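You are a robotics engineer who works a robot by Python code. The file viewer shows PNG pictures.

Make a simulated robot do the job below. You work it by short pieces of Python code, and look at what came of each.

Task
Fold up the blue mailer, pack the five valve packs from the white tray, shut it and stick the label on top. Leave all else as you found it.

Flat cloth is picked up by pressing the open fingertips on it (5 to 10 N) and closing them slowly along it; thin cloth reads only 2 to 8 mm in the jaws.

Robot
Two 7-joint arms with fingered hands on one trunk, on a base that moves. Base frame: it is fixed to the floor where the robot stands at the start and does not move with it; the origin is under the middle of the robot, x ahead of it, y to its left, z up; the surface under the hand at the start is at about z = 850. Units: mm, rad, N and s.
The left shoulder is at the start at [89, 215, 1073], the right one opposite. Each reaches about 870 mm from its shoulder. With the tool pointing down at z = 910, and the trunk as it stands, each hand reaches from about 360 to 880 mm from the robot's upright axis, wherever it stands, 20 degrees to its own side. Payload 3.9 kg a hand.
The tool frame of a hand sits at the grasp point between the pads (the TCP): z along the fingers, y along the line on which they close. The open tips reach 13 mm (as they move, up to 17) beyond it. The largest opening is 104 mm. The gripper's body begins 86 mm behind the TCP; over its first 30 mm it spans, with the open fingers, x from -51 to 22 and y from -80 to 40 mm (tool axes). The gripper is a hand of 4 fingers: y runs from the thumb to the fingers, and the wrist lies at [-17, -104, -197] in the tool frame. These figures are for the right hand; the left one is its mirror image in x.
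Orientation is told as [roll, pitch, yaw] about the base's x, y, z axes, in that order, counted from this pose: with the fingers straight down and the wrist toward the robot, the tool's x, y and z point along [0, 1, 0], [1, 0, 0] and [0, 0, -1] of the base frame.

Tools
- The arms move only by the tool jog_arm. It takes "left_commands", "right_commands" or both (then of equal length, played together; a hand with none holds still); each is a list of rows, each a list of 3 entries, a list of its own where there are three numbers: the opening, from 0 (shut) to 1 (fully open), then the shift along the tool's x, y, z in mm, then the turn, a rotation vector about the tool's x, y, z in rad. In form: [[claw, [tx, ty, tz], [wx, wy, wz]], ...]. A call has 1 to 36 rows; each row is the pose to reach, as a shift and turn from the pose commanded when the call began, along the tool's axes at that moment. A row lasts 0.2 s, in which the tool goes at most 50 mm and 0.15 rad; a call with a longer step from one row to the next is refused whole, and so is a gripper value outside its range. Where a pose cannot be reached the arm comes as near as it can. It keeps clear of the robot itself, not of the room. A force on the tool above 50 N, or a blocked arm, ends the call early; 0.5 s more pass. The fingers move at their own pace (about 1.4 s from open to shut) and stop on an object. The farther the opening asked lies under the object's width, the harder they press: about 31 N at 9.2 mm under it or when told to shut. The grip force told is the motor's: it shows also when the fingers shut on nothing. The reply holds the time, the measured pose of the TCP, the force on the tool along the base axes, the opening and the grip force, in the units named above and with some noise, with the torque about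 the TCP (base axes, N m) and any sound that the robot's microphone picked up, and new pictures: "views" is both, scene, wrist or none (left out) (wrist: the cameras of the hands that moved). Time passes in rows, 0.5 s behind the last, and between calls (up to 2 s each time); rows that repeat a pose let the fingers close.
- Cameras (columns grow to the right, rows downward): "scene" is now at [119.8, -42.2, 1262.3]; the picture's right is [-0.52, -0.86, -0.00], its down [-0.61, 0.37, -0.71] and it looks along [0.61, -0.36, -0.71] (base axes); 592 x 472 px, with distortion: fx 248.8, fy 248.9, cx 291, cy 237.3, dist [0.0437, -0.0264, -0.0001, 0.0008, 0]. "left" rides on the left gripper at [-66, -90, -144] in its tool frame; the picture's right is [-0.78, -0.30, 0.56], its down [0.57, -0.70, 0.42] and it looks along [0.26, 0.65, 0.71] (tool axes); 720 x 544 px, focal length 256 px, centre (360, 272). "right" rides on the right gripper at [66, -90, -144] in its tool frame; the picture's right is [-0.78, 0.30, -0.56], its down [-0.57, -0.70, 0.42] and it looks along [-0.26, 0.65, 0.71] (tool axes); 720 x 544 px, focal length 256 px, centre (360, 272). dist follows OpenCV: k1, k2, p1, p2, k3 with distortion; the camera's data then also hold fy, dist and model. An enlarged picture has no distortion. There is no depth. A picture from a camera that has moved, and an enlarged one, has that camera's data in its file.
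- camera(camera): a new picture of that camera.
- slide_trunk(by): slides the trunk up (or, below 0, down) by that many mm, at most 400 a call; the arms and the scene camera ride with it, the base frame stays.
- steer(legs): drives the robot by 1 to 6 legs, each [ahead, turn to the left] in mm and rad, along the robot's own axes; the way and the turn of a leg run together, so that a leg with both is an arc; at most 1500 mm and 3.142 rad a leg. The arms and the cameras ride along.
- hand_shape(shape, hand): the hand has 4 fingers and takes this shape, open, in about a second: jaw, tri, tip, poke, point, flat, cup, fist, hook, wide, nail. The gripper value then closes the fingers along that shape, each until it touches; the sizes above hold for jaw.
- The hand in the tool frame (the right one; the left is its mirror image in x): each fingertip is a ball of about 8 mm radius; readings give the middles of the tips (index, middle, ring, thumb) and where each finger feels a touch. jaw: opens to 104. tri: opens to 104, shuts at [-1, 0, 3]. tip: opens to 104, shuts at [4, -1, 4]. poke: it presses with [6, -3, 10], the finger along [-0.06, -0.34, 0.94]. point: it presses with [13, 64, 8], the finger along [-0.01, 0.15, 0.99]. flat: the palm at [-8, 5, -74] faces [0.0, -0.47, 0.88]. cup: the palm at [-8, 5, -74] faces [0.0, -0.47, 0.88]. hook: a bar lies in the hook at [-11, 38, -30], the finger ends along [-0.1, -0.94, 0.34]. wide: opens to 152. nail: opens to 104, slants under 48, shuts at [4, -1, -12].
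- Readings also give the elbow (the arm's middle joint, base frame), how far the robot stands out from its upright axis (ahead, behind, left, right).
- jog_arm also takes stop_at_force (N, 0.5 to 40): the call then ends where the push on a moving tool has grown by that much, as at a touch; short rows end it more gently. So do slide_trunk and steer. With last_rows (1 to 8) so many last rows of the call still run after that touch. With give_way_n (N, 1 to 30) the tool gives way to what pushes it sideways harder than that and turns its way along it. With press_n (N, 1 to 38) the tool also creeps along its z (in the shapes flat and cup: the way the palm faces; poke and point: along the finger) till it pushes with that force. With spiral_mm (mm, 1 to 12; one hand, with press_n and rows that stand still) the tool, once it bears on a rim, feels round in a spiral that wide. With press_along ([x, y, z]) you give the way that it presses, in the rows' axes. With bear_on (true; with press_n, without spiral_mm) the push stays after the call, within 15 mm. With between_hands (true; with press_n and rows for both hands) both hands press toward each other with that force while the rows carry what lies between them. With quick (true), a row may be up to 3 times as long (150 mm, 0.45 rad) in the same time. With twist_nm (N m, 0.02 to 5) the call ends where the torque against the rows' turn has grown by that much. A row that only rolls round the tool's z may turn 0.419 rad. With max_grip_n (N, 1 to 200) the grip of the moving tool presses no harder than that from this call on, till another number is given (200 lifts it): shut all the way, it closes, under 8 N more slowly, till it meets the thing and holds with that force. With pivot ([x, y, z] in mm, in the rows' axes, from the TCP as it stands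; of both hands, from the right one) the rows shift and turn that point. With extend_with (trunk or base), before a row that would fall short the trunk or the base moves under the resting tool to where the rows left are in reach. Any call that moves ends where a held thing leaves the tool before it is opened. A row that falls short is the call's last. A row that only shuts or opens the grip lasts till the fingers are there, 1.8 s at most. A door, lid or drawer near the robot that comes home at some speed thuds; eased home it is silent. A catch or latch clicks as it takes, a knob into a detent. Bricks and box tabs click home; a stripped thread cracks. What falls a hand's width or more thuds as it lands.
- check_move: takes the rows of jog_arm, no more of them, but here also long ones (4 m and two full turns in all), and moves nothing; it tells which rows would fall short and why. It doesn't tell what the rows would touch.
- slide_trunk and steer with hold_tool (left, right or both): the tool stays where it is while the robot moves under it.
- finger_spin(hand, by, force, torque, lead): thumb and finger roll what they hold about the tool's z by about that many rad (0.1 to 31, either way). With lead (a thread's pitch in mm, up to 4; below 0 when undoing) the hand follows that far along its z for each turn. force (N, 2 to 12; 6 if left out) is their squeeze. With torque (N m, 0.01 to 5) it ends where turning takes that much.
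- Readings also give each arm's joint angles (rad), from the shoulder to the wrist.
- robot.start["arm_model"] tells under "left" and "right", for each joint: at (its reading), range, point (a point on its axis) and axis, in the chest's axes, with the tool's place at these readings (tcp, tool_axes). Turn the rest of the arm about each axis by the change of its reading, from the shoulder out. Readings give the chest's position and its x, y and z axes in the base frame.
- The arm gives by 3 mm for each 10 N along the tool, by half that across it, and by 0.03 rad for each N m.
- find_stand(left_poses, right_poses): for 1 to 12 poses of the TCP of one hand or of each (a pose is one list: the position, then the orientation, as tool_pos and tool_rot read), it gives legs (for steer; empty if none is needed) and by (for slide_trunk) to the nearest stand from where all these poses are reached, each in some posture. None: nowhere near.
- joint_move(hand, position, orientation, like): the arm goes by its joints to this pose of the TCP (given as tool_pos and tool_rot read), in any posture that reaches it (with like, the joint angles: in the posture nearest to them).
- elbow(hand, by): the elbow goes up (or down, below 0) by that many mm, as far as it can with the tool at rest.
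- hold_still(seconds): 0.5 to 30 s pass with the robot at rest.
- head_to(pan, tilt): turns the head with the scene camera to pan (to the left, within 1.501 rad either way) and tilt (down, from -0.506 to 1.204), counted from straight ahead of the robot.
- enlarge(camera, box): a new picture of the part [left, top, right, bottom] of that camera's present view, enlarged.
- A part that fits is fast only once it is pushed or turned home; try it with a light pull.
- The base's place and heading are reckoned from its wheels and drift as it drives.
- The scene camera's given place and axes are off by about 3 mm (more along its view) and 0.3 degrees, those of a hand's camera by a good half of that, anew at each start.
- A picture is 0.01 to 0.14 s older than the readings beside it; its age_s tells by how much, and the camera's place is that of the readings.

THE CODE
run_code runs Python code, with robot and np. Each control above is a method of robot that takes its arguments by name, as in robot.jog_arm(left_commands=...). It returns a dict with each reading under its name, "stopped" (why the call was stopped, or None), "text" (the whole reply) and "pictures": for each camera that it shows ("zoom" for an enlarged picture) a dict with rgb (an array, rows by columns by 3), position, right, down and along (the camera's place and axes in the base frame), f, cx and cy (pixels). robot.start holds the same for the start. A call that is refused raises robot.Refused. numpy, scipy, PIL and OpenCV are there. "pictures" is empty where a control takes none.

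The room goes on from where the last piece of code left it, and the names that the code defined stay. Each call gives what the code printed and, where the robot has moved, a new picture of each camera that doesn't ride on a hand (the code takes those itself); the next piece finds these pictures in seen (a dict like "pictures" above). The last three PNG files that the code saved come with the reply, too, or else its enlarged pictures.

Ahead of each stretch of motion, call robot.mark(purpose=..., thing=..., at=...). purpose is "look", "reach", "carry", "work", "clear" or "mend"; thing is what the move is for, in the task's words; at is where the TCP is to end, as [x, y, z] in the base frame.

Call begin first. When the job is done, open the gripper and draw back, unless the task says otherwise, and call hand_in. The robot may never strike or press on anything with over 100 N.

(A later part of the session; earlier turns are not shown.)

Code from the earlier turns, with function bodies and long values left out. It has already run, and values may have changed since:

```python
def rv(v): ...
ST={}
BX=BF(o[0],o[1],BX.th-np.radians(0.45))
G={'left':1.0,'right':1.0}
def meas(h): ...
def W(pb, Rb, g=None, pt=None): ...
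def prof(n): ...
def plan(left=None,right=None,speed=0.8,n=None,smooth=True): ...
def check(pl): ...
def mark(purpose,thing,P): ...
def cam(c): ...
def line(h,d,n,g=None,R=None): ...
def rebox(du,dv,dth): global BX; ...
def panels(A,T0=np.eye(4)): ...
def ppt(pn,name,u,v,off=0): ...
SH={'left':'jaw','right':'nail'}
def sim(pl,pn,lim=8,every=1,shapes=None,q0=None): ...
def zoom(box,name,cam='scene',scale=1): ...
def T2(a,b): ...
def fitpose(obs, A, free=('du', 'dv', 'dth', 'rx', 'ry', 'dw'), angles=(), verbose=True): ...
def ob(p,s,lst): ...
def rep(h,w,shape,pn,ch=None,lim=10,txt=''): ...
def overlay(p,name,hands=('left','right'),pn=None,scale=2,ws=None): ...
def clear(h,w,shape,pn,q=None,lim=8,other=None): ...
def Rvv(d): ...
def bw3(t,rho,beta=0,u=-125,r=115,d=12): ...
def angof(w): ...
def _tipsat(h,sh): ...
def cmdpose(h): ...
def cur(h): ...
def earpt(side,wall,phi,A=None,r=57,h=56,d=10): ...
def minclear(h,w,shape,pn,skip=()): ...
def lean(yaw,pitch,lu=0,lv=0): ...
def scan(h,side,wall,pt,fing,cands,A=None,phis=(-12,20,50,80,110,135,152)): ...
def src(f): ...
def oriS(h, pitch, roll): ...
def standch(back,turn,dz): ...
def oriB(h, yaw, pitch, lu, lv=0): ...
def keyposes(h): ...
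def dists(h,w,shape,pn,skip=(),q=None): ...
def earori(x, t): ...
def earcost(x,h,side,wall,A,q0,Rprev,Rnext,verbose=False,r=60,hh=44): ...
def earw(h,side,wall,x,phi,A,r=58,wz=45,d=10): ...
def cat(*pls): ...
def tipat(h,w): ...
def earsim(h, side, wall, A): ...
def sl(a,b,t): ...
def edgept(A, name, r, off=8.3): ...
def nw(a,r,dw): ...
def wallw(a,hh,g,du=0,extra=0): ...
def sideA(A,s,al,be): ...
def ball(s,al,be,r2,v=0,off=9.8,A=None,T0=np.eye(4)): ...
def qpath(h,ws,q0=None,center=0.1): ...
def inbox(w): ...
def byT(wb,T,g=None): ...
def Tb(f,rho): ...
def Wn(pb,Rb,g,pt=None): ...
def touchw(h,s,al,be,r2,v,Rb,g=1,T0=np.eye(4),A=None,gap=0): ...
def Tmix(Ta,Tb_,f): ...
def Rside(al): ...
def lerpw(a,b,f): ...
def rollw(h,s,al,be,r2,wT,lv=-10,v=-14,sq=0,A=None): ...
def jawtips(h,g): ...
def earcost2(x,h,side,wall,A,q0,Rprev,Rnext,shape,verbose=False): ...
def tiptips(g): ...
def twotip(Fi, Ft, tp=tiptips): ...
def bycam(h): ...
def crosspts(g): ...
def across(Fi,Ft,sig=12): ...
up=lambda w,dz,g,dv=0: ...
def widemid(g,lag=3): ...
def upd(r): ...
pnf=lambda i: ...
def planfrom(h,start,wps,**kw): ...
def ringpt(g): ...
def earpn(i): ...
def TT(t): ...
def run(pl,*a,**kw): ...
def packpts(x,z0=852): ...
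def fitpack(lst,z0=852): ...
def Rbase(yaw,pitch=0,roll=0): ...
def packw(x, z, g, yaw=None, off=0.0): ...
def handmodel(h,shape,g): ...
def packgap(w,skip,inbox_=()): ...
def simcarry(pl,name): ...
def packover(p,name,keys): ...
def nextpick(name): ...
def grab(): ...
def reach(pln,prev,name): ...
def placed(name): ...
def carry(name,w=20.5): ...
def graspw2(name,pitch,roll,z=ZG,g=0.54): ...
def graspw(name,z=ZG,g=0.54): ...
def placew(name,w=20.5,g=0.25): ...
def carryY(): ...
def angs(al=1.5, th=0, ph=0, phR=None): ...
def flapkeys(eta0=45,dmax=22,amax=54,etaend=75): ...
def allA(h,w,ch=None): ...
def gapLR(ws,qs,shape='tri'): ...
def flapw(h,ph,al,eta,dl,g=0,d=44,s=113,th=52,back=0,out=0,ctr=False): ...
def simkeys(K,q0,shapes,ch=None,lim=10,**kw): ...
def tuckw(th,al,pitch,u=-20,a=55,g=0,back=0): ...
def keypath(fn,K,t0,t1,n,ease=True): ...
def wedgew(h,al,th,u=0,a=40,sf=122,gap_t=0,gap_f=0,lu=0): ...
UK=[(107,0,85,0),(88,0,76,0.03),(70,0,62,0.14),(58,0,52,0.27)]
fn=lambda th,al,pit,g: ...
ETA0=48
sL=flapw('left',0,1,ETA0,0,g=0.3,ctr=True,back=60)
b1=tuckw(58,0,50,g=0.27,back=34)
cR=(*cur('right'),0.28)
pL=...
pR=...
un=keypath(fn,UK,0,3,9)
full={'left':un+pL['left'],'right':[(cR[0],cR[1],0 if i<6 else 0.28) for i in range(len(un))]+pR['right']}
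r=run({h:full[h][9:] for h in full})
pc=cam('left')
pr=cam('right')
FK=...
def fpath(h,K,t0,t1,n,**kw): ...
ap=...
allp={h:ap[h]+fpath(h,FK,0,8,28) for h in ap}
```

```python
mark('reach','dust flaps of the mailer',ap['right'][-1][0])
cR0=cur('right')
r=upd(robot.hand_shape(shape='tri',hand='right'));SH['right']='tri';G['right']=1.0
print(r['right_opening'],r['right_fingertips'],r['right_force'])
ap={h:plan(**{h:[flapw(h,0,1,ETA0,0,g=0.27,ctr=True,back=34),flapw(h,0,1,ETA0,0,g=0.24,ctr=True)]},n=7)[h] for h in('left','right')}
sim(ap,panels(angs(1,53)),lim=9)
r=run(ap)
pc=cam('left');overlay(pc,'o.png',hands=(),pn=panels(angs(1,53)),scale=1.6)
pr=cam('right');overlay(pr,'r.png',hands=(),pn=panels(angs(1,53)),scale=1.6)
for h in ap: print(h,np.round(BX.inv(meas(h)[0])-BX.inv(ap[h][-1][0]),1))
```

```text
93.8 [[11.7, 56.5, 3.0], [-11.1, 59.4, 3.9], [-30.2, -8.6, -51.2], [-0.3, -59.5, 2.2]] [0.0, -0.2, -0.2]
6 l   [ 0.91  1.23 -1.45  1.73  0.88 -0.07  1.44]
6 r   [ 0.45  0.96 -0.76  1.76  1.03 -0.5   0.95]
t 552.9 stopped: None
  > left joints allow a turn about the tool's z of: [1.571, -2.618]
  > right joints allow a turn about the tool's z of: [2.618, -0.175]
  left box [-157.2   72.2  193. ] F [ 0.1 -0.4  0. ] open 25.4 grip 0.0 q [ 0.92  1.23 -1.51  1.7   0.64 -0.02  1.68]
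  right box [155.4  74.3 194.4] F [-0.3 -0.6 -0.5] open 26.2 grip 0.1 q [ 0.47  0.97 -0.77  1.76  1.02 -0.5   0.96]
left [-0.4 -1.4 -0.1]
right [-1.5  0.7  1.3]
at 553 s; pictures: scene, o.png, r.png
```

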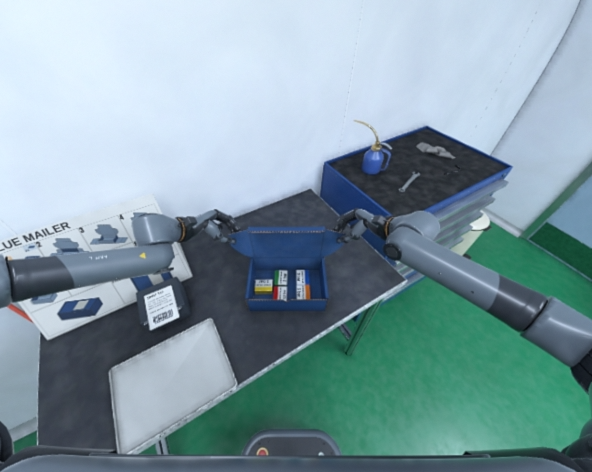

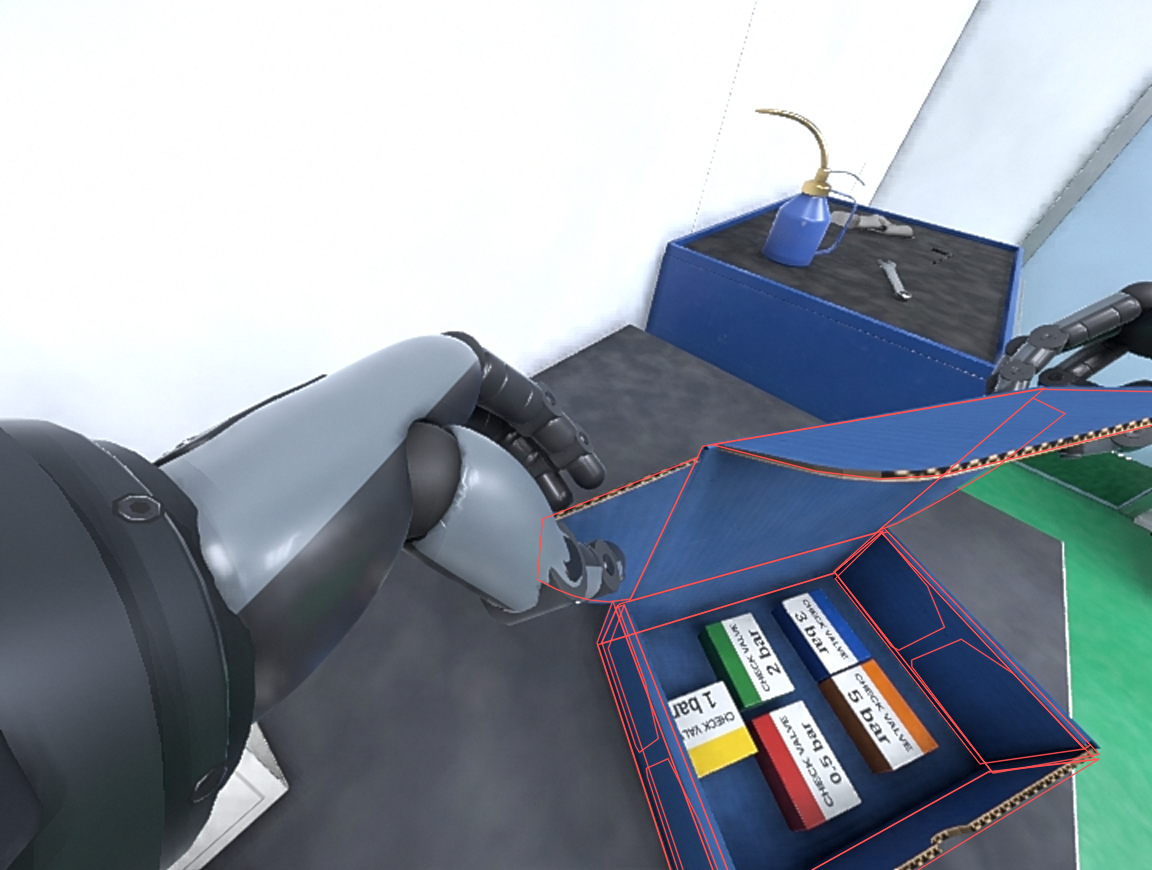

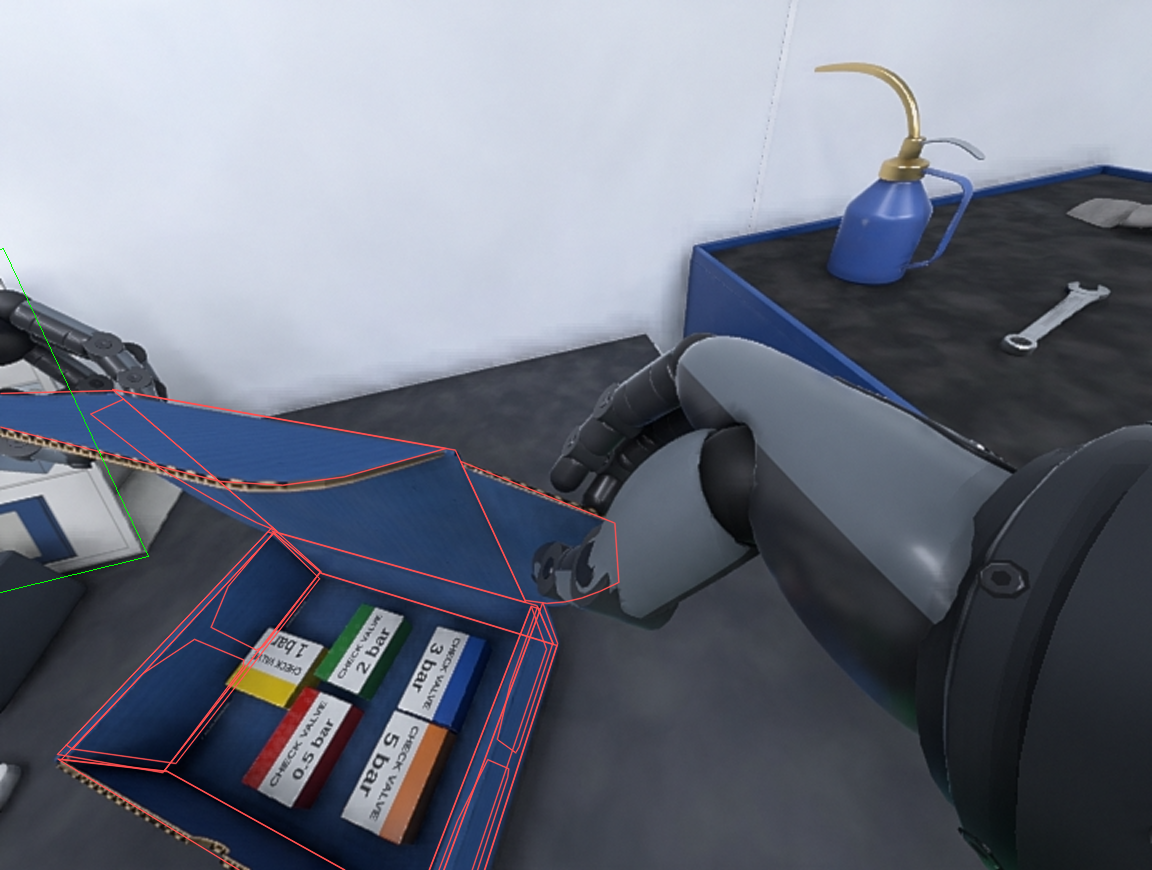

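```python
allp={h:fpath(h,FK,0,8,28) for h in ('left','right')};check(allp)
mark('work','dust flaps of the mailer',flapw('left',*FK[3])[0])
r=run(dict(line('left',(0,0,0),1,g=0),**line('right',(0,0,0),1,g=0)),max_grip_n=10,quiet=True)
print(r['left_opening'],r['right_opening'],r.get('left_touch'),r.get('right_touch'))
assert r['left_opening']<6 and r['right_opening']<6
pl={h:fpath(h,FK,0,3,12) for h in('left','right')}
r=run(pl,hold=2)
def FB(r,h,k='_mean force'): return np.round(BX.M.T@np.array(r.get(h+k,r[h+'_force'])),1)
for h in pl: print(h,'F',FB(r,h),'T',np.round(BX.M.T@np.array(r[h+'_torque']),2),np.round(BX.inv(meas(h)[0])-BX.inv(pl[h][-1][0]),1))
p=zoom([205,175,385,325],'z2.png',scale=2);overlay(p,'z2.png',hands=(),pn=panels(angs(3,53,65)),scale=2)
pc=cam('left');overlay(pc,'o.png',hands=(),pn=panels(angs(3,53,65)),scale=1.6)
pr=cam('right');overlay(pr,'r.png',hands=(),pn=panels(angs(3,53,65)),scale=1.6)
```

```text
rows [28, 28]
every row is in reach
left fingertips at the last pose, as now bent (base frame): [[538.0, -135.0, 972.0], [530.0, -131.0, 953.0], [493.0, -77.0, 957.0], [496.0, -139.0, 978.0]]
right fingertips at the last pose, as now bent (base frame): [[428.0, -339.0, 973.0], [421.0, -334.0, 954.0], [355.0, -333.0, 958.0], [409.0, -302.0, 979.0]]
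0.1 0.8 [[-7.3, 0.8, 5.2], [10.8, 0.9, 2.6], None, [0.2, -2.7, 3.2]] [[7.3, 1.8, 3.0], [-11.0, 2.1, 3.3], None, [-0.4, -1.0, 1.8]]
t 558.3 stopped: None
  > left joints allow a turn about the tool's z of: [1.047, -1.745]
  > right joints allow a turn about the tool's z of: [0.698, -6.283]
  left box [-135.7   27.2  192.4] F [-0.7 -0.2  0.7] open 0.1 grip 10.7 q [ 0.17  0.66 -0.75  1.98 -0.22 -1.2   2.34]
     left_mean force [1.24, 2.08, 1.56]
     left_touch [[-7.2, 1.1, 5.0], [12.0, 2.6, 3.8], None, [-1.0, -1.7, 1.5]]
  right box [133.1  26.7 194.3] F [ 4.  -0.7  0.9] open 0.7 grip 10.0 q [ 0.03  0.23 -0.55  1.9  -0.43 -1.18  2.  ]
     right_mean force [-2.32, -2.87, 0.65]
     right_touch [[6.8, 1.7, 3.3], [-11.9, 2.4, 4.5], None, [0.0, -1.1, 1.9]]
left F [-2.4  0.1  1.6] T [0.02 0.05 0.  ] [-5.  -0.8  1.7]
right F [ 3.6 -0.7  0.6] T [ 0.02 -0.07  0.01] [ 2.4 -1.2  3.6]
at 558 s; pictures: scene, z2.png, o.png, r.png
```

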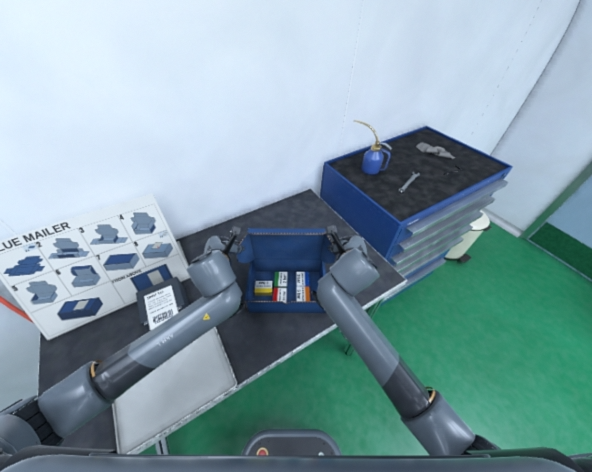

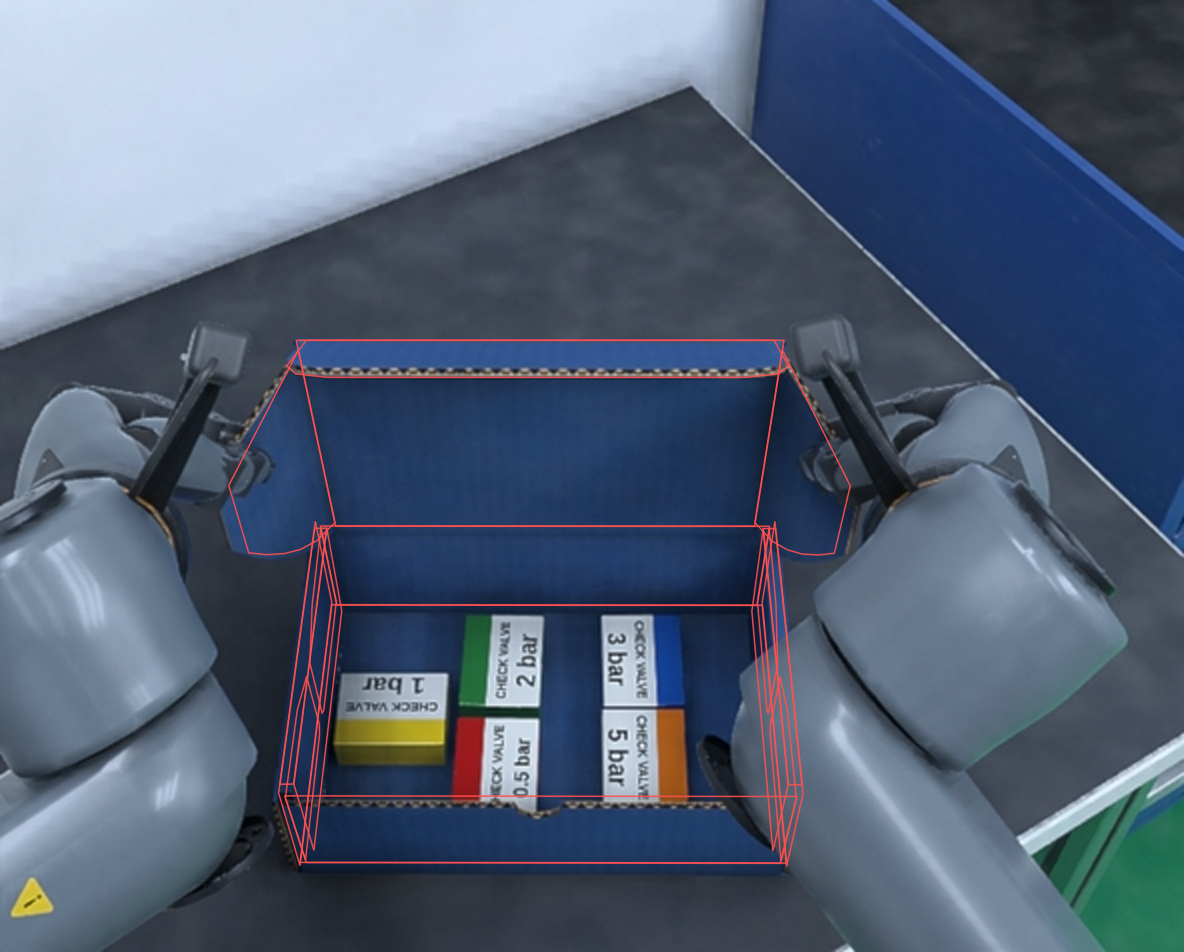

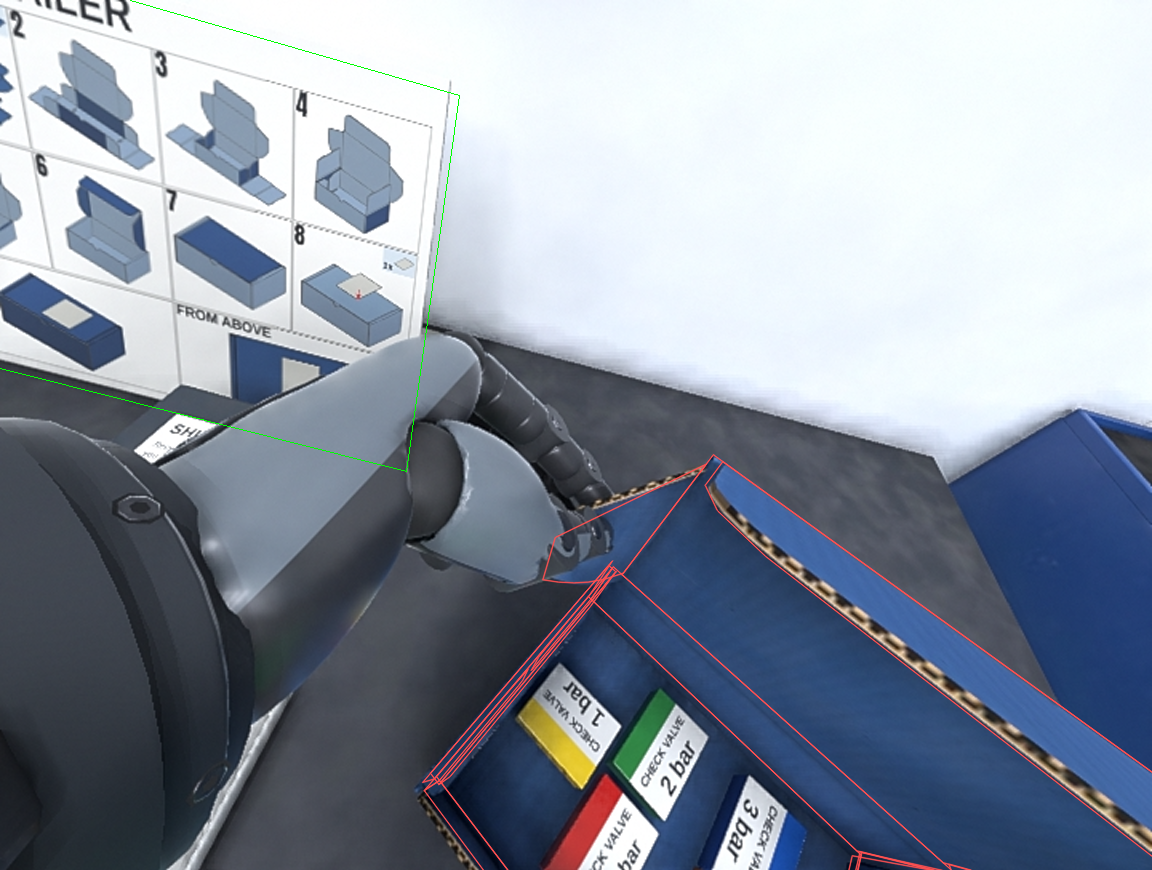

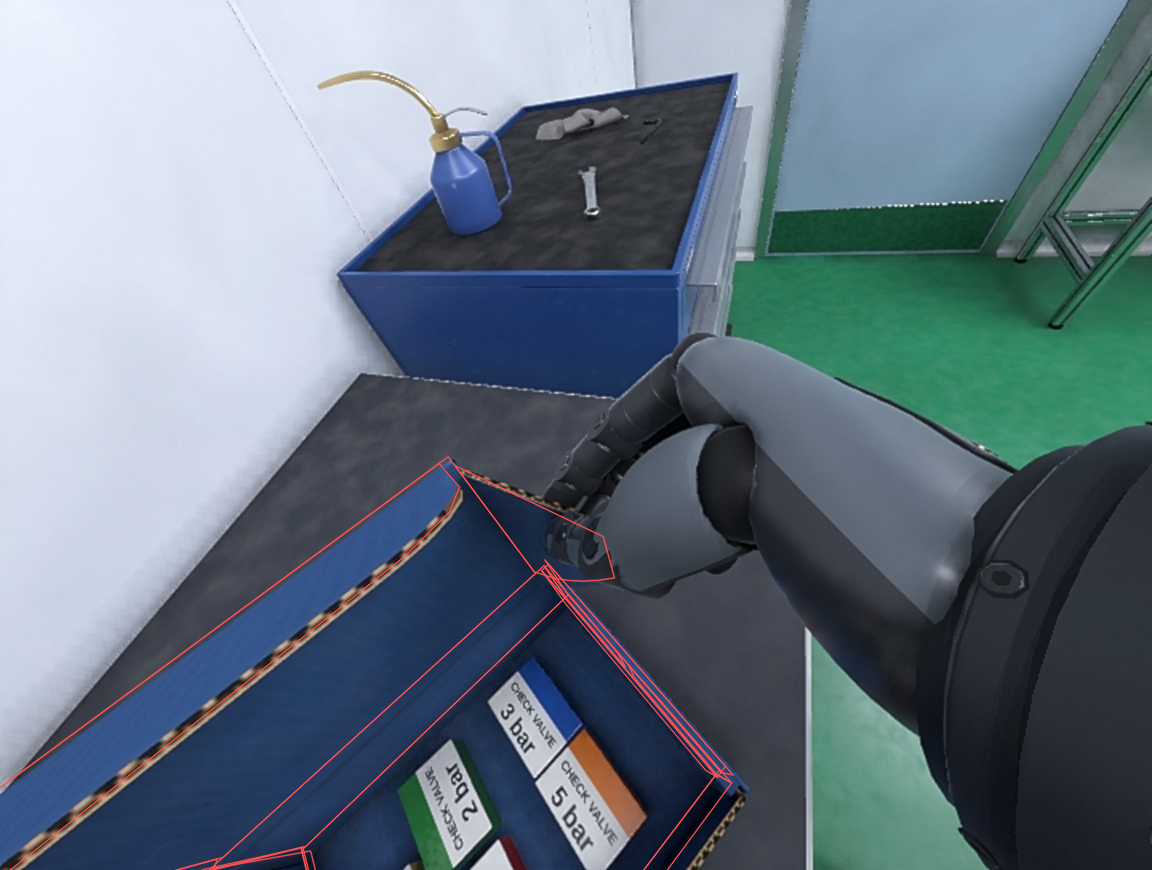

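```python
rebox(-0.7,-5.3,-0.15)
FK=[(65,1,ETA0,12,0),(82,3,ETA0+1,28,.15),(97,9,ETA0+3,46,.27),(98,24,59,51,.3),(98,38,67,55,.3),(98,52,76,58,.3)]
pl={h:fpath(h,FK,0,2,8) for h in('left','right')}
for h in pl: print(h,[np.round(BX.inv(w[0])).tolist() for w in [cur(h)]+pl[h][:3]+pl[h][-1:]])
check(pl)
mark('work','dust flaps of the mailer',pl['left'][-1][0])
r=run(pl,hold=2)
for h in pl: print(h,'F',FB(r,h),np.round(BX.inv(meas(h)[0])-BX.inv(pl[h][-1][0]),1))
pn=panels(angs(9,53,93))
p=zoom([205,175,385,325],'z2.png',scale=2);overlay(p,'z2.png',hands=(),pn=pn,scale=2)
pc=cam('left');overlay(pc,'o.png',hands=(),pn=pn,scale=1.6)
pr=cam('right');overlay(pr,'r.png',hands=(),pn=pn,scale=1.6)
```

```text
BX [ 508.3066566  -250.05383031  850.        ] -28.64999999999999
left [[-130.0, 33.0, 191.0], [-130.0, 30.0, 194.0], [-126.0, 27.0, 194.0], [-119.0, 23.0, 194.0], [-100.0, 5.0, 192.0]]
right [[131.0, 34.0, 191.0], [130.0, 30.0, 194.0], [126.0, 27.0, 194.0], [119.0, 23.0, 194.0], [100.0, 5.0, 192.0]]
rows [8, 8]
every row is in reach
left fingertips at the last pose, as now bent (base frame): [[570.0, -167.0, 1042.0], [560.0, -161.0, 1028.0], [525.0, -103.0, 1050.0], [555.0, -170.0, 1044.0]]
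right fingertips at the last pose, as now bent (base frame): [[472.0, -348.0, 1042.0], [462.0, -342.0, 1029.0], [395.0, -343.0, 1052.0], [466.0, -334.0, 1044.0]]
t 560.8 stopped: None
  > left joints allow a turn about the tool's z of: [0.873, -1.571]
  > right joints allow a turn about the tool's z of: [1.047, -0.873]
  left box [-100.4    4.7  192.4] F [-2.   0.9 -0.4] open 28.0 grip 0.1 q [-0.01  0.56 -0.66  2.06 -0.15 -1.03  2.54]
     left_mean force [1.39, 1.14, 0.59]
     left_touch [[-7.8, 15.6, 8.5], [16.5, 22.5, 13.4], None, None]
  right box [101.5   4.4 193.3] F [ 2.8  1.4 -0.2] open 28.9 grip 0.0 q [-0.09  0.23 -0.57  2.01 -0.28 -1.06  2.31]
     right_mean force [-0.83, -1.8, 0.31]
     right_touch [[8.3, 16.7, 8.8], [-16.2, 22.2, 13.3], None, None]
left F [-1.7  0.7  0.6] [-0.  -0.5  0.3]
right F [2.  0.1 0.3] [ 1.1 -0.9  1.2]
at 561 s; pictures: scene, z2.png, o.png, r.png
```

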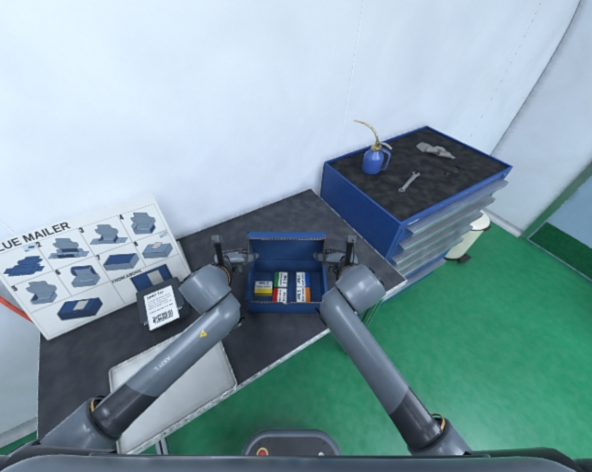

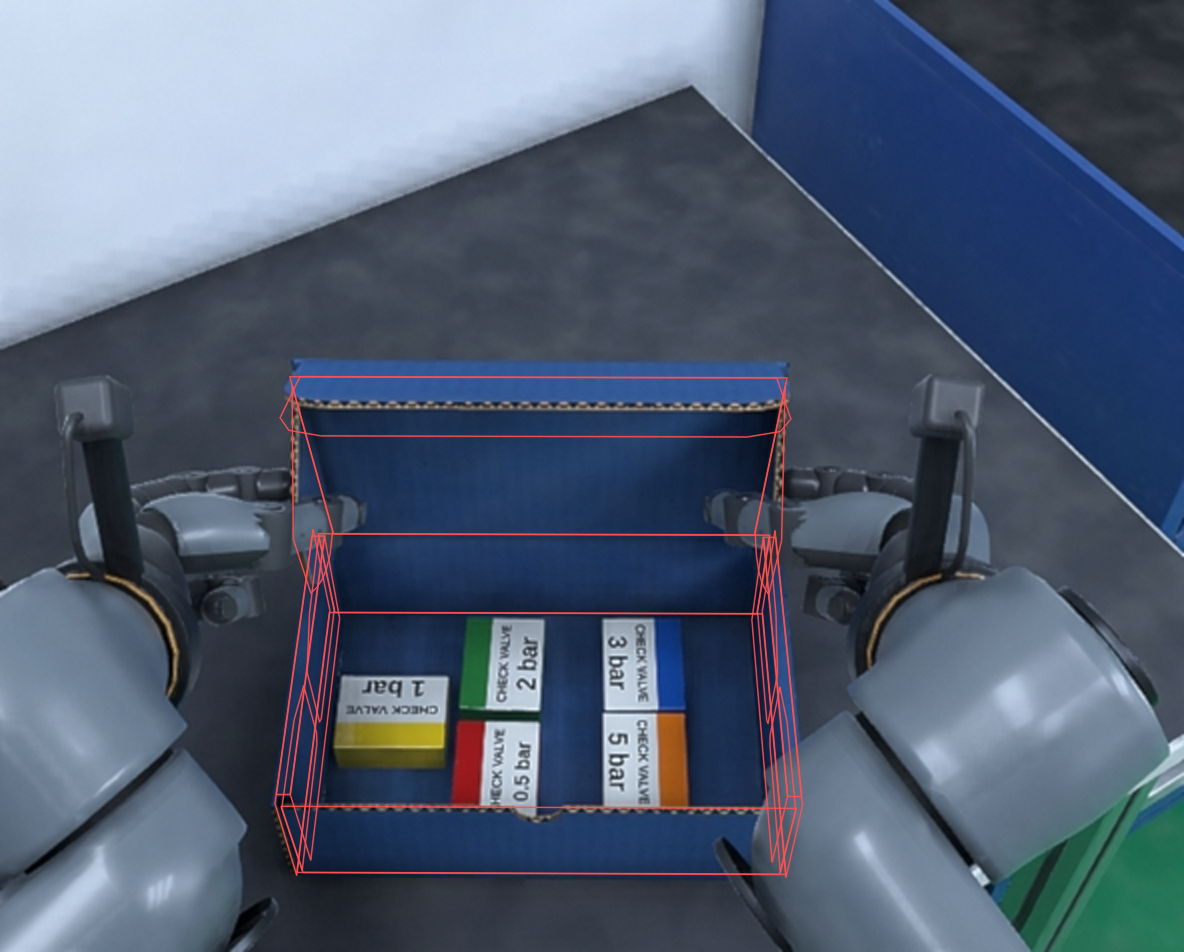

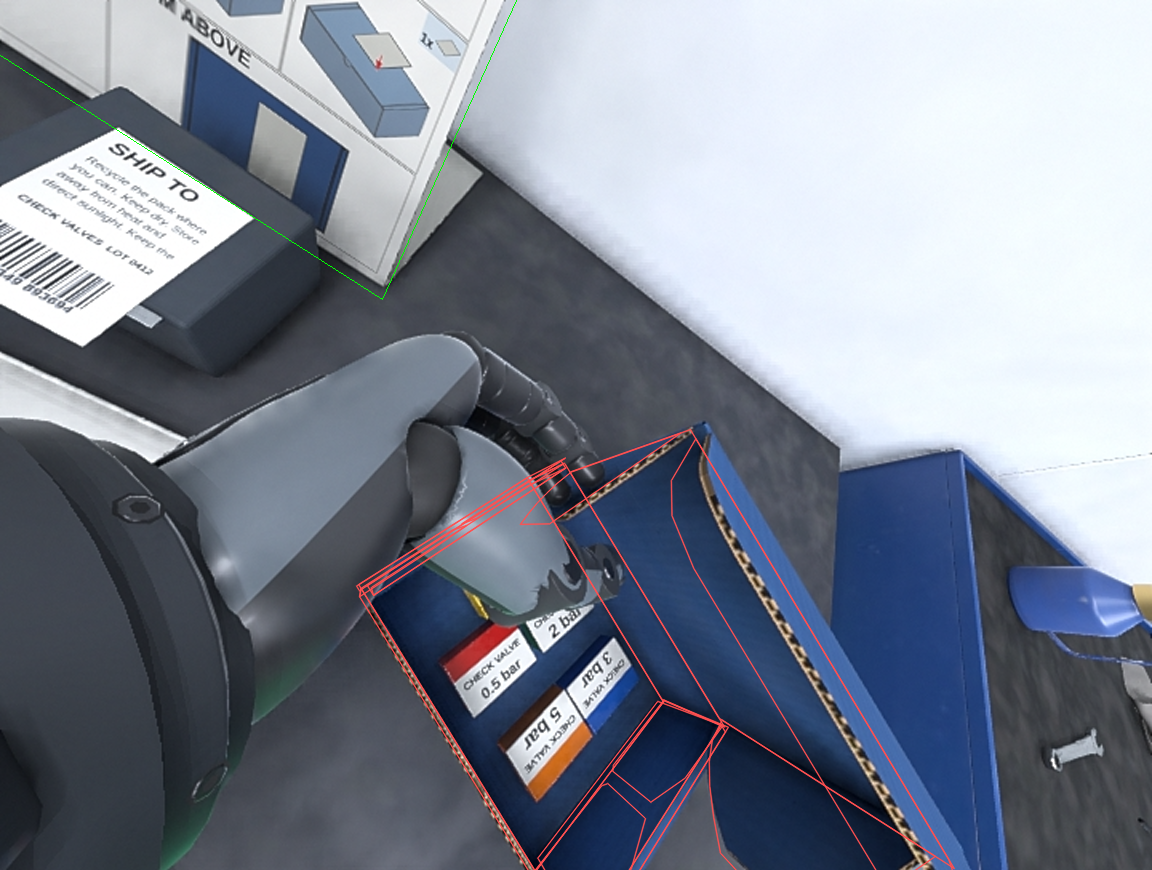

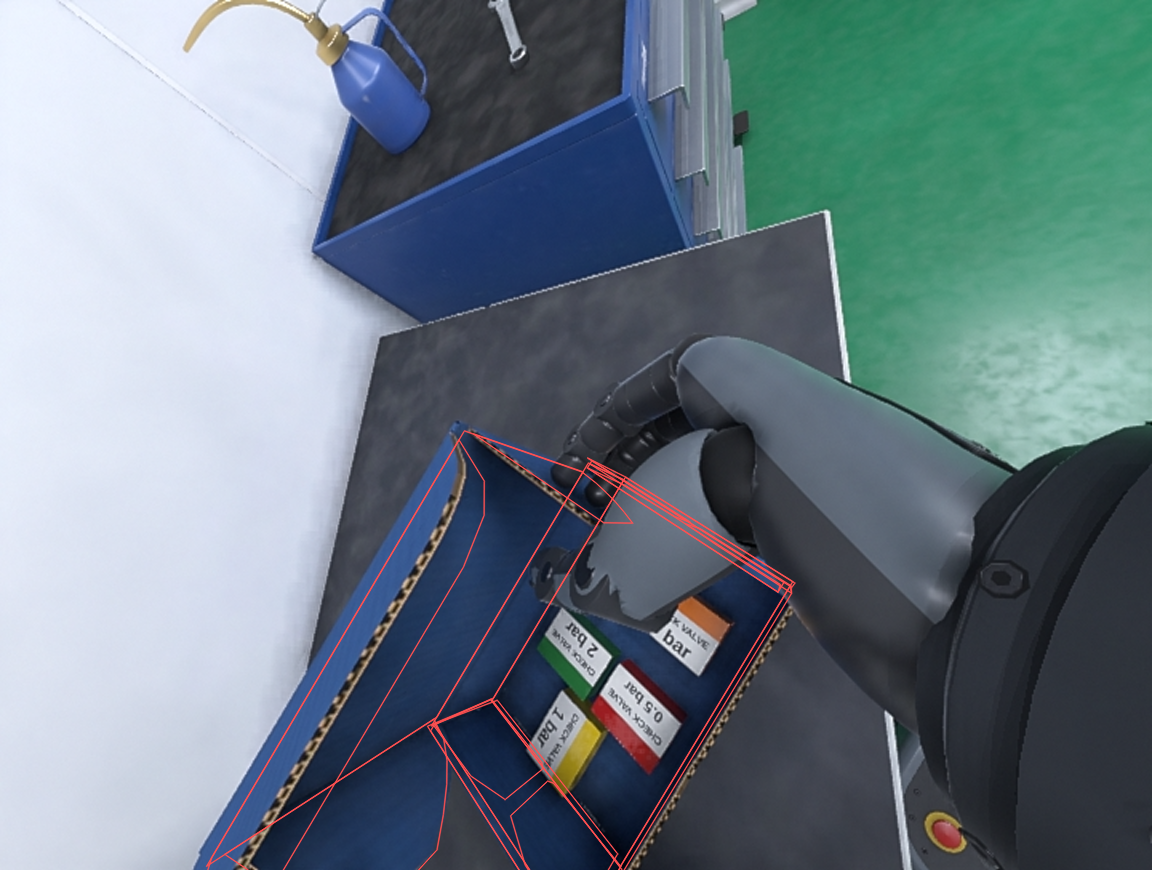

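```python
p=zoom([225,205,345,320],'z2.png',scale=2)
pcz=zoom([330,230,500,400],'o.png',cam='left',scale=1.5)
prz=zoom([220,230,390,400],'r.png',cam='right',scale=1.5)
for h in('left','right'):
    m=meas(h);print(h,[BX.inv(m[0]+m[1]@np.array(t)).round(1).tolist() for t in ST[h+'_touch'] if t], [BX.inv(m[0]+m[1]@np.array(t)).round(1).tolist() for t in ST[h+'_fingertips']])
```

```text
left [[-107.2, 22.0, 186.7], [-106.8, 11.9, 163.0]] [[-114.0, 22.9, 186.7], [-114.4, 10.3, 170.0], [-128.0, -50.4, 197.9], [-82.1, -3.0, 201.9]]
right [[109.0, 22.6, 187.3], [107.8, 11.6, 164.3]] [[116.5, 22.0, 187.5], [115.1, 10.4, 171.6], [128.4, -50.6, 199.3], [82.9, -3.5, 202.9]]
at 561 s; pictures: z2.png, o.png, r.png
```

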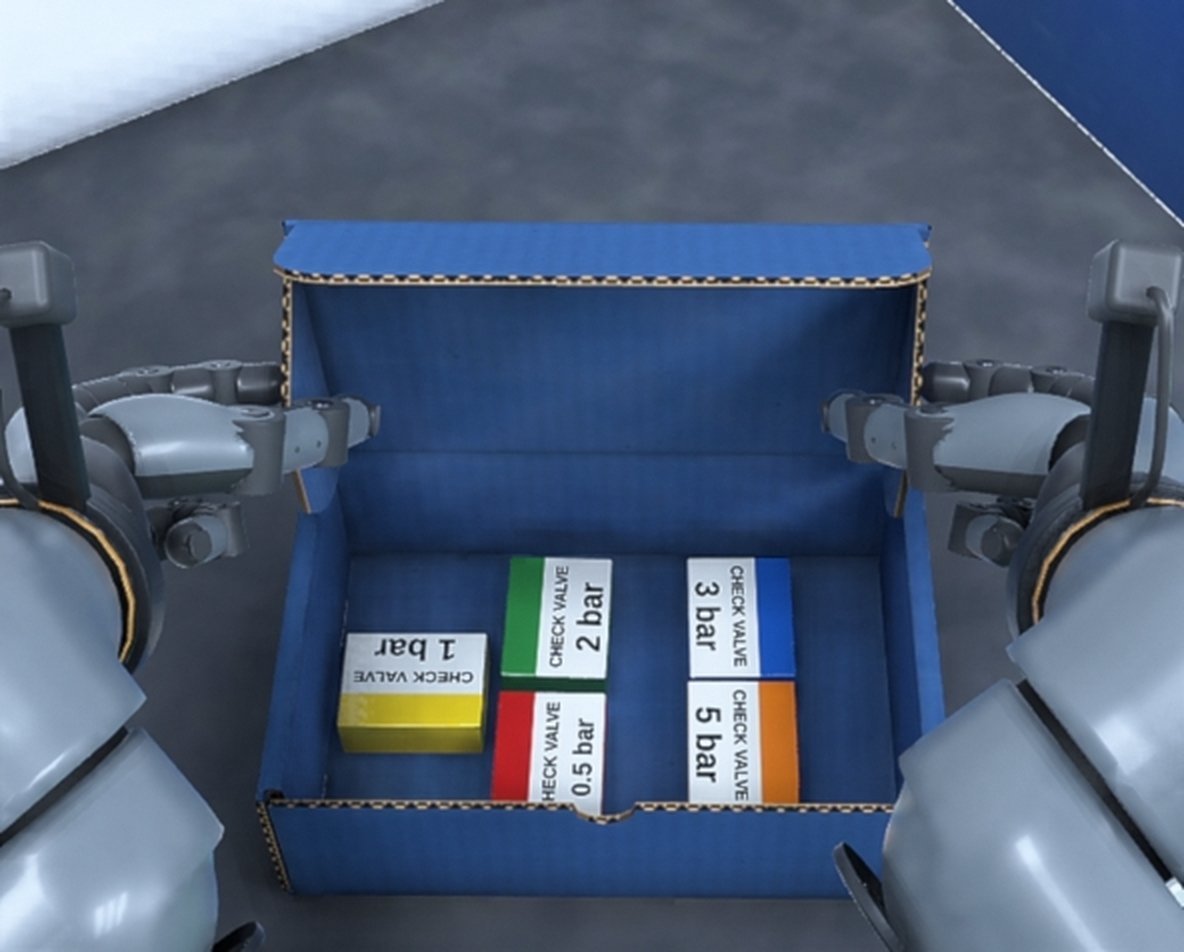

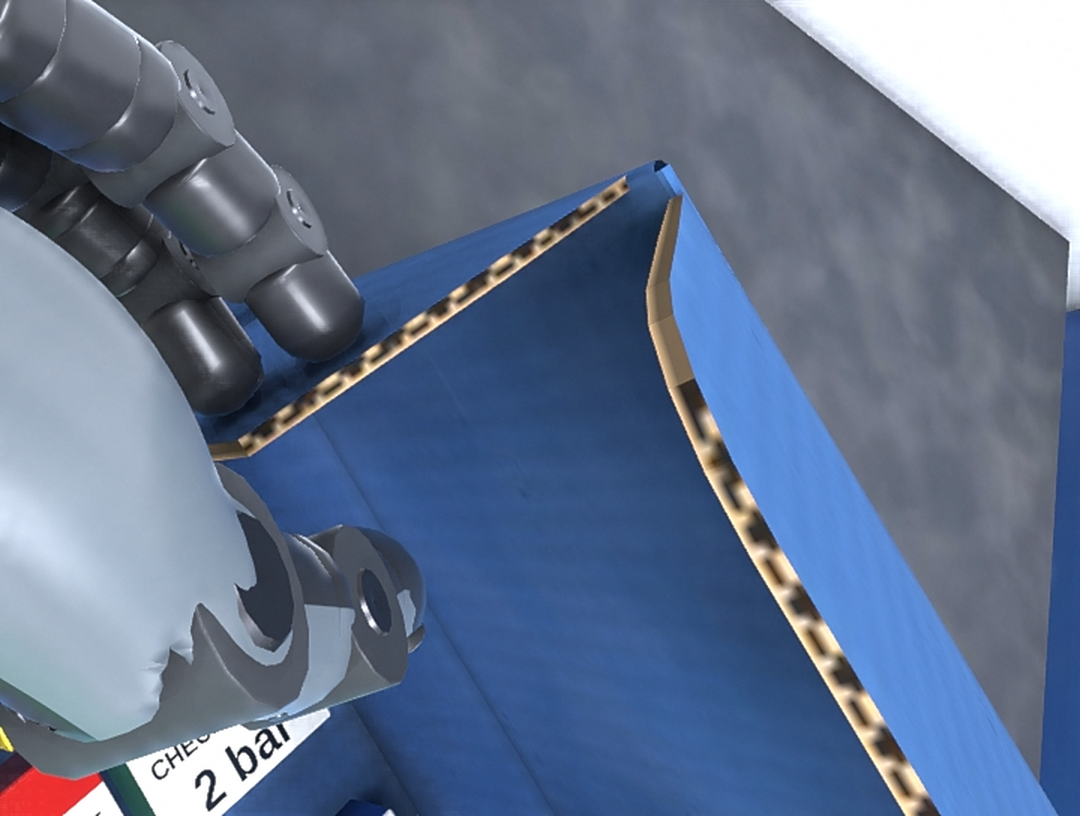

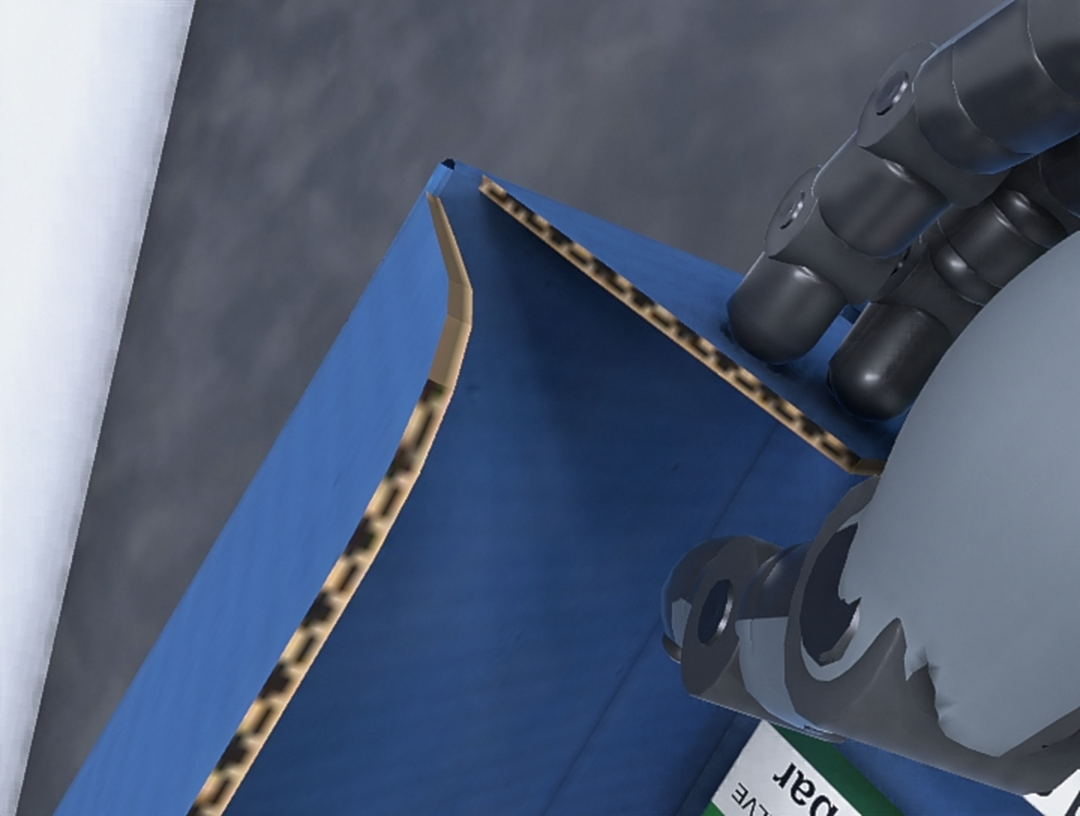

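```python
obs=ob(p,2,[((285,221),'lid',(-110.5,304),-1.2),((931,226),'lid',(110.5,304),-1.2),((573,805),'front',(-10.5,-153),0),((636,806),'front',(10.5,-153),0),((274,802),'front',(-118.5,-153),0),((291,893),'base',(-121.5,-78),-1.5),((305,512),'dL',(-176,219),0),((897,516),'dR',(176,219),0)])
obs+=ob(pcz,1.5,[((660,163),'lid',(-110.5,304),0),((245,446),'dL',(-176,274),0),((684,385),'tuck',(-86,374),0)])
obs+=ob(prz,1.5,[((448,161),'lid',(110.5,304),0),((853,465),'dR',(176,274),0),((438,386),'tuck',(86,374),0)])
res,pn=fitpose(obs,angs(5,53,98),free=('du','dv','dth'),angles=('lid','tuck','dL','dR'))
def inpanel(pn,nm,Xb): 
    T=pn[nm][0];x=T[:3,:3].T@(Xb-T[:3,3]);return np.round([abs(x[0])-110.5,x[1]-153,x[2]-1.5],1)
for h,nm in(('left','dL'),('right','dR')):
    m=meas(h);print(h,[inpanel(pn,nm,BX.inv(m[0]+m[1]@np.array(t))).tolist() for t in ST[h+'_touch'] if t],[inpanel(pn,nm,BX.inv(m[0]+m[1]@np.array(t))).tolist() for t in ST[h+'_fingertips']])
```

```text
{'du': 1.26, 'dv': -1.13, 'dth': -0.53, 'lid': 4.52, 'tuck': 52.24, 'dL': 92.33, 'dR': 96.11} res [ 0.7 -1.2 -0.2 -1.   0.5  0.1 -0.7  0.  -1.8 -0.1 -0.5 -0.5  0.8 -1.1
  0.2 -0.5  0.5  0.2 -0.  -0.9  5.5 14.1 -1.  -1.1 -2.3 -1.6 -6.3 12.8]
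left [[42.6, 113.9, 0.1], [55.0, 91.3, 0.1]] [[41.5, 113.8, -6.7], [55.7, 98.4, -7.6], [112.9, 132.1, -22.9], [66.8, 131.4, 24.5]]
right [[40.0, 114.2, -1.3], [53.3, 92.4, -1.6]] [[39.7, 114.4, -8.8], [52.9, 99.8, -8.9], [109.0, 133.3, -28.9], [67.4, 132.3, 21.8]]
at 561 s; pictures: none, as the robot has not moved
```

```python
obs=[o for o in obs if o[2]!='tuck']
res,pn=fitpose(obs,angs(5,53,98),free=('du','dv','dth'),angles=('lid','dL','dR'))
rebox(res['du'],res['dv'],res['dth'])
def flapw2(h,ph,al,eta,dl,g,d,s,out=0,back=0):
    sg=-1 if h=='left' else 1;nm='dL' if sg<0 else 'dR'
    pn=panels(angs(al,53,ph));T=pn[nm][0][:3,:3]
    ed=T@np.array([sg,0,0.]);es=T@np.array([0,1,0.]);no=-T[:,2]
    e=np.radians(eta);z=-(np.cos(e)*ed+np.sin(e)*es);R=np.column_stack([np.cross(no,z),no,z])@rv([np.radians(dl),0,0])
    X=ppt(pn,nm,sg*(110.5+d),153+s)-back*z+out*no;g=max(g,0)
    return W(X+no*8.7,R,g if g>2e-3 else 0,pt=(0,8+52*g,4))
a0=res['lid']+1.06
KL=[(97,a0,48,46,.27,48,106),(97,a0,50,30,.14,46,107),(97,a0,52,18,0,45,108),(97,17,57,18,0,45,108),(96,31,63,18,0,45,108),(94,44,68,18,0,45,108)]
KR=[(98,a0,48,46,.27,46,107),(98,a0,48,46,.27,45,107),(98,a0,48,46,.27,43,108),(98,17,54,49,.28,42,109),(97,31,62,53,.3,42,109),(95,44,70,56,.3,42,109)]
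for h,K in(('left',KL),('right',KR)): print(h,BX.inv(cur(h)[0]).round(1),BX.inv(flapw2(h,*K[0])[0]).round(1))
def both(t0,t1,n): return {'left':keypath(lambda *k:flapw2('left',*k),KL,t0,t1,n),'right':keypath(lambda *k:flapw2('right',*k),KR,t0,t1,n)}
p1=both(0,2,7);p2=both(2,5,10);al_=[a0]*7+[a0+(44-a0)*x for x in prof(10)[0]]
allp={h:p1[h]+p2[h] for h in p1}
sim(allp,lambda i:{k:v for k,v in panels(angs(al_[i],53,96)).items() if k not in('dL','dR')},lim=25);check(allp)
```

```text
{'du': 1.38, 'dv': -1.22, 'dth': -0.5, 'lid': 5.04, 'dL': 92.25, 'dR': 96.31} res [ 0.6 -0.  -0.   0.2  0.7  0.2 -0.5  0.1 -1.6 -0.  -0.3 -0.3  0.8 -0.1
  0.   0.3 -0.4  1.  -1.2 -0.2 -0.1 -0.6 -1.2 -0.9]
BX [ 506.57437557 -250.67993129  850.        ] -29.149999999999995
left [-101.8    5.6  192.1] [-99.4   3.6 190.3]
right [ 99.    7.3 192.1] [ 98.7   5.7 191.6]
4 l hand/fore:18  
4 r hand/fore:18  
5 l hand/fore:14  
5 r hand/fore:14  
6 l hand/fore:13 tuck/thumb2:25  
6 r hand/fore:13  
7 l hand/fore:14 tuck/thumb2:19 tuck/thumb1:22 lid/index0:25  
7 r hand/fore:14 lid/index0:23  
8 l tuck/thumb2:14 hand/fore:17 tuck/thumb1:18 lid/index0:23  
8 r hand/fore:17 lid/index0:21 tuck/thumb1:23 tuck/thumb2:24  
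9 l tuck/thumb2:13 tuck/thumb1:17 lid/index0:23  
9 r tuck/thumb1:20 lid/index0:21 tuck/thumb2:22 tuck/thumb0:24  
10 l tuck/thumb2:10 tuck/thumb1:15 lid/index0:23  
10 r tuck/thumb1:18 tuck/thumb2:20 lid/index0:21 tuck/thumb0:22  
11 l tuck/thumb2:9 tuck/thumb1:14 lid/index0:24  
11 r tuck/thumb1:16 tuck/thumb2:19 tuck/thumb0:20 lid/index0:22  
12 l tuck/thumb2:8 tuck/thumb1:14  
12 r tuck/thumb1:15 tuck/thumb2:18 tuck/thumb0:19 lid/index0:23  
13 l tuck/thumb2:7 tuck/thumb1:13  
13 r tuck/thumb1:13 tuck/thumb0:17 tuck/thumb2:17 lid/index0:23  
14 l tuck/thumb2:5 tuck/thumb1:12  
14 r tuck/thumb1:11 tuck/thumb0:15 tuck/thumb2:16 lid/index0:23  
15 l tuck/thumb2:4 tuck/thumb1:11  
15 r tuck/thumb1:10 tuck/thumb0:13 tuck/thumb2:15 lid/index0:23  
16 l tuck/thumb2:4 tuck/thumb1:10 sL/ring:23 oL/ring:24 front/ring:24  [-0.38 -0.02 -0.51  1.65 -1.4  -0.76  2.95]
16 r tuck/thumb1:9 tuck/thumb0:12 tuck/thumb2:15 lid/index0:23  [-0.44  0.11 -0.45  1.92 -0.11 -0.31  1.84]
rows [17, 17]
every row is in reach
left fingertips at the last pose, as now bent (base frame): [[547.0, -125.0, 979.0], [541.0, -120.0, 960.0], [476.0, -101.0, 970.0], [514.0, -154.0, 978.0]]
right fingertips at the last pose, as now bent (base frame): [[426.0, -338.0, 985.0], [420.0, -334.0, 967.0], [352.0, -327.0, 973.0], [407.0, -298.0, 995.0]]
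at 561 s; pictures: scene
```

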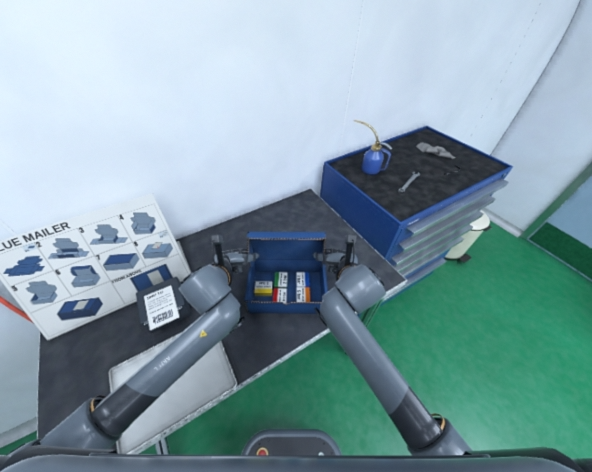

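```python
KL=[(95,a0,48,46,.27,47,107),(95,a0,50,33,.14,46,107),(95,a0,52,23,0,45,108),(95,17,56,23,0,45,108),(95,30,61,22,0,45,108),(93,42,66,21,0,45,108)]
KR=[(98,a0,48,46,.27,46,107),(98,a0,48,51,.29,44,107),(98,a0,48,56,.31,42,108),(98,17,54,56,.31,42,109),(97,30,62,56,.31,42,109),(95,42,69,56,.31,42,109)]
p1=both(0,2,6);p2=both(2,5,10);al_=[a0]*6+[a0+(42-a0)*x for x in prof(10)[0]]
allp={h:p1[h]+p2[h] for h in p1}
sim(allp,lambda i:{k:v for k,v in panels(angs(al_[i],53,96)).items() if k not in('dL','dR')},lim=8);check(allp)
QL=qpath('left',allp['left']);QR=qpath('right',allp['right'])
print([gapLR({'left':allp['left'][i],'right':allp['right'][i]},{'left':QL[i][0],'right':QR[i][0]})[0] for i in range(16)])
print([clear('right',allp['right'][i],'tri',{'dR':panels(angs(al_[i],53,96))['dR']},None,10) for i in(5,10,15)])
```

```text
15 l   [-0.39  0.01 -0.5   1.69 -1.35 -0.69  2.91]
15 r   [-0.44  0.11 -0.45  1.94 -0.09 -0.36  1.83]
rows [16, 16]
every row is in reach
left fingertips at the last pose, as now bent (base frame): [[549.0, -126.0, 983.0], [544.0, -121.0, 964.0], [480.0, -97.0, 973.0], [515.0, -153.0, 982.0]]
right fingertips at the last pose, as now bent (base frame): [[428.0, -338.0, 989.0], [421.0, -334.0, 971.0], [354.0, -328.0, 978.0], [409.0, -299.0, 999.0]]
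[111, 95, 83, 76, 74, 74, 74, 75, 79, 83, 88, 95, 105, 116, 124, 128]
['dR/middle0:-3 dR/index0:-2', 'dR/middle0:-2 dR/index0:-2', 'dR/index0:-0 dR/middle0:0']
at 561 s; pictures: scene
```

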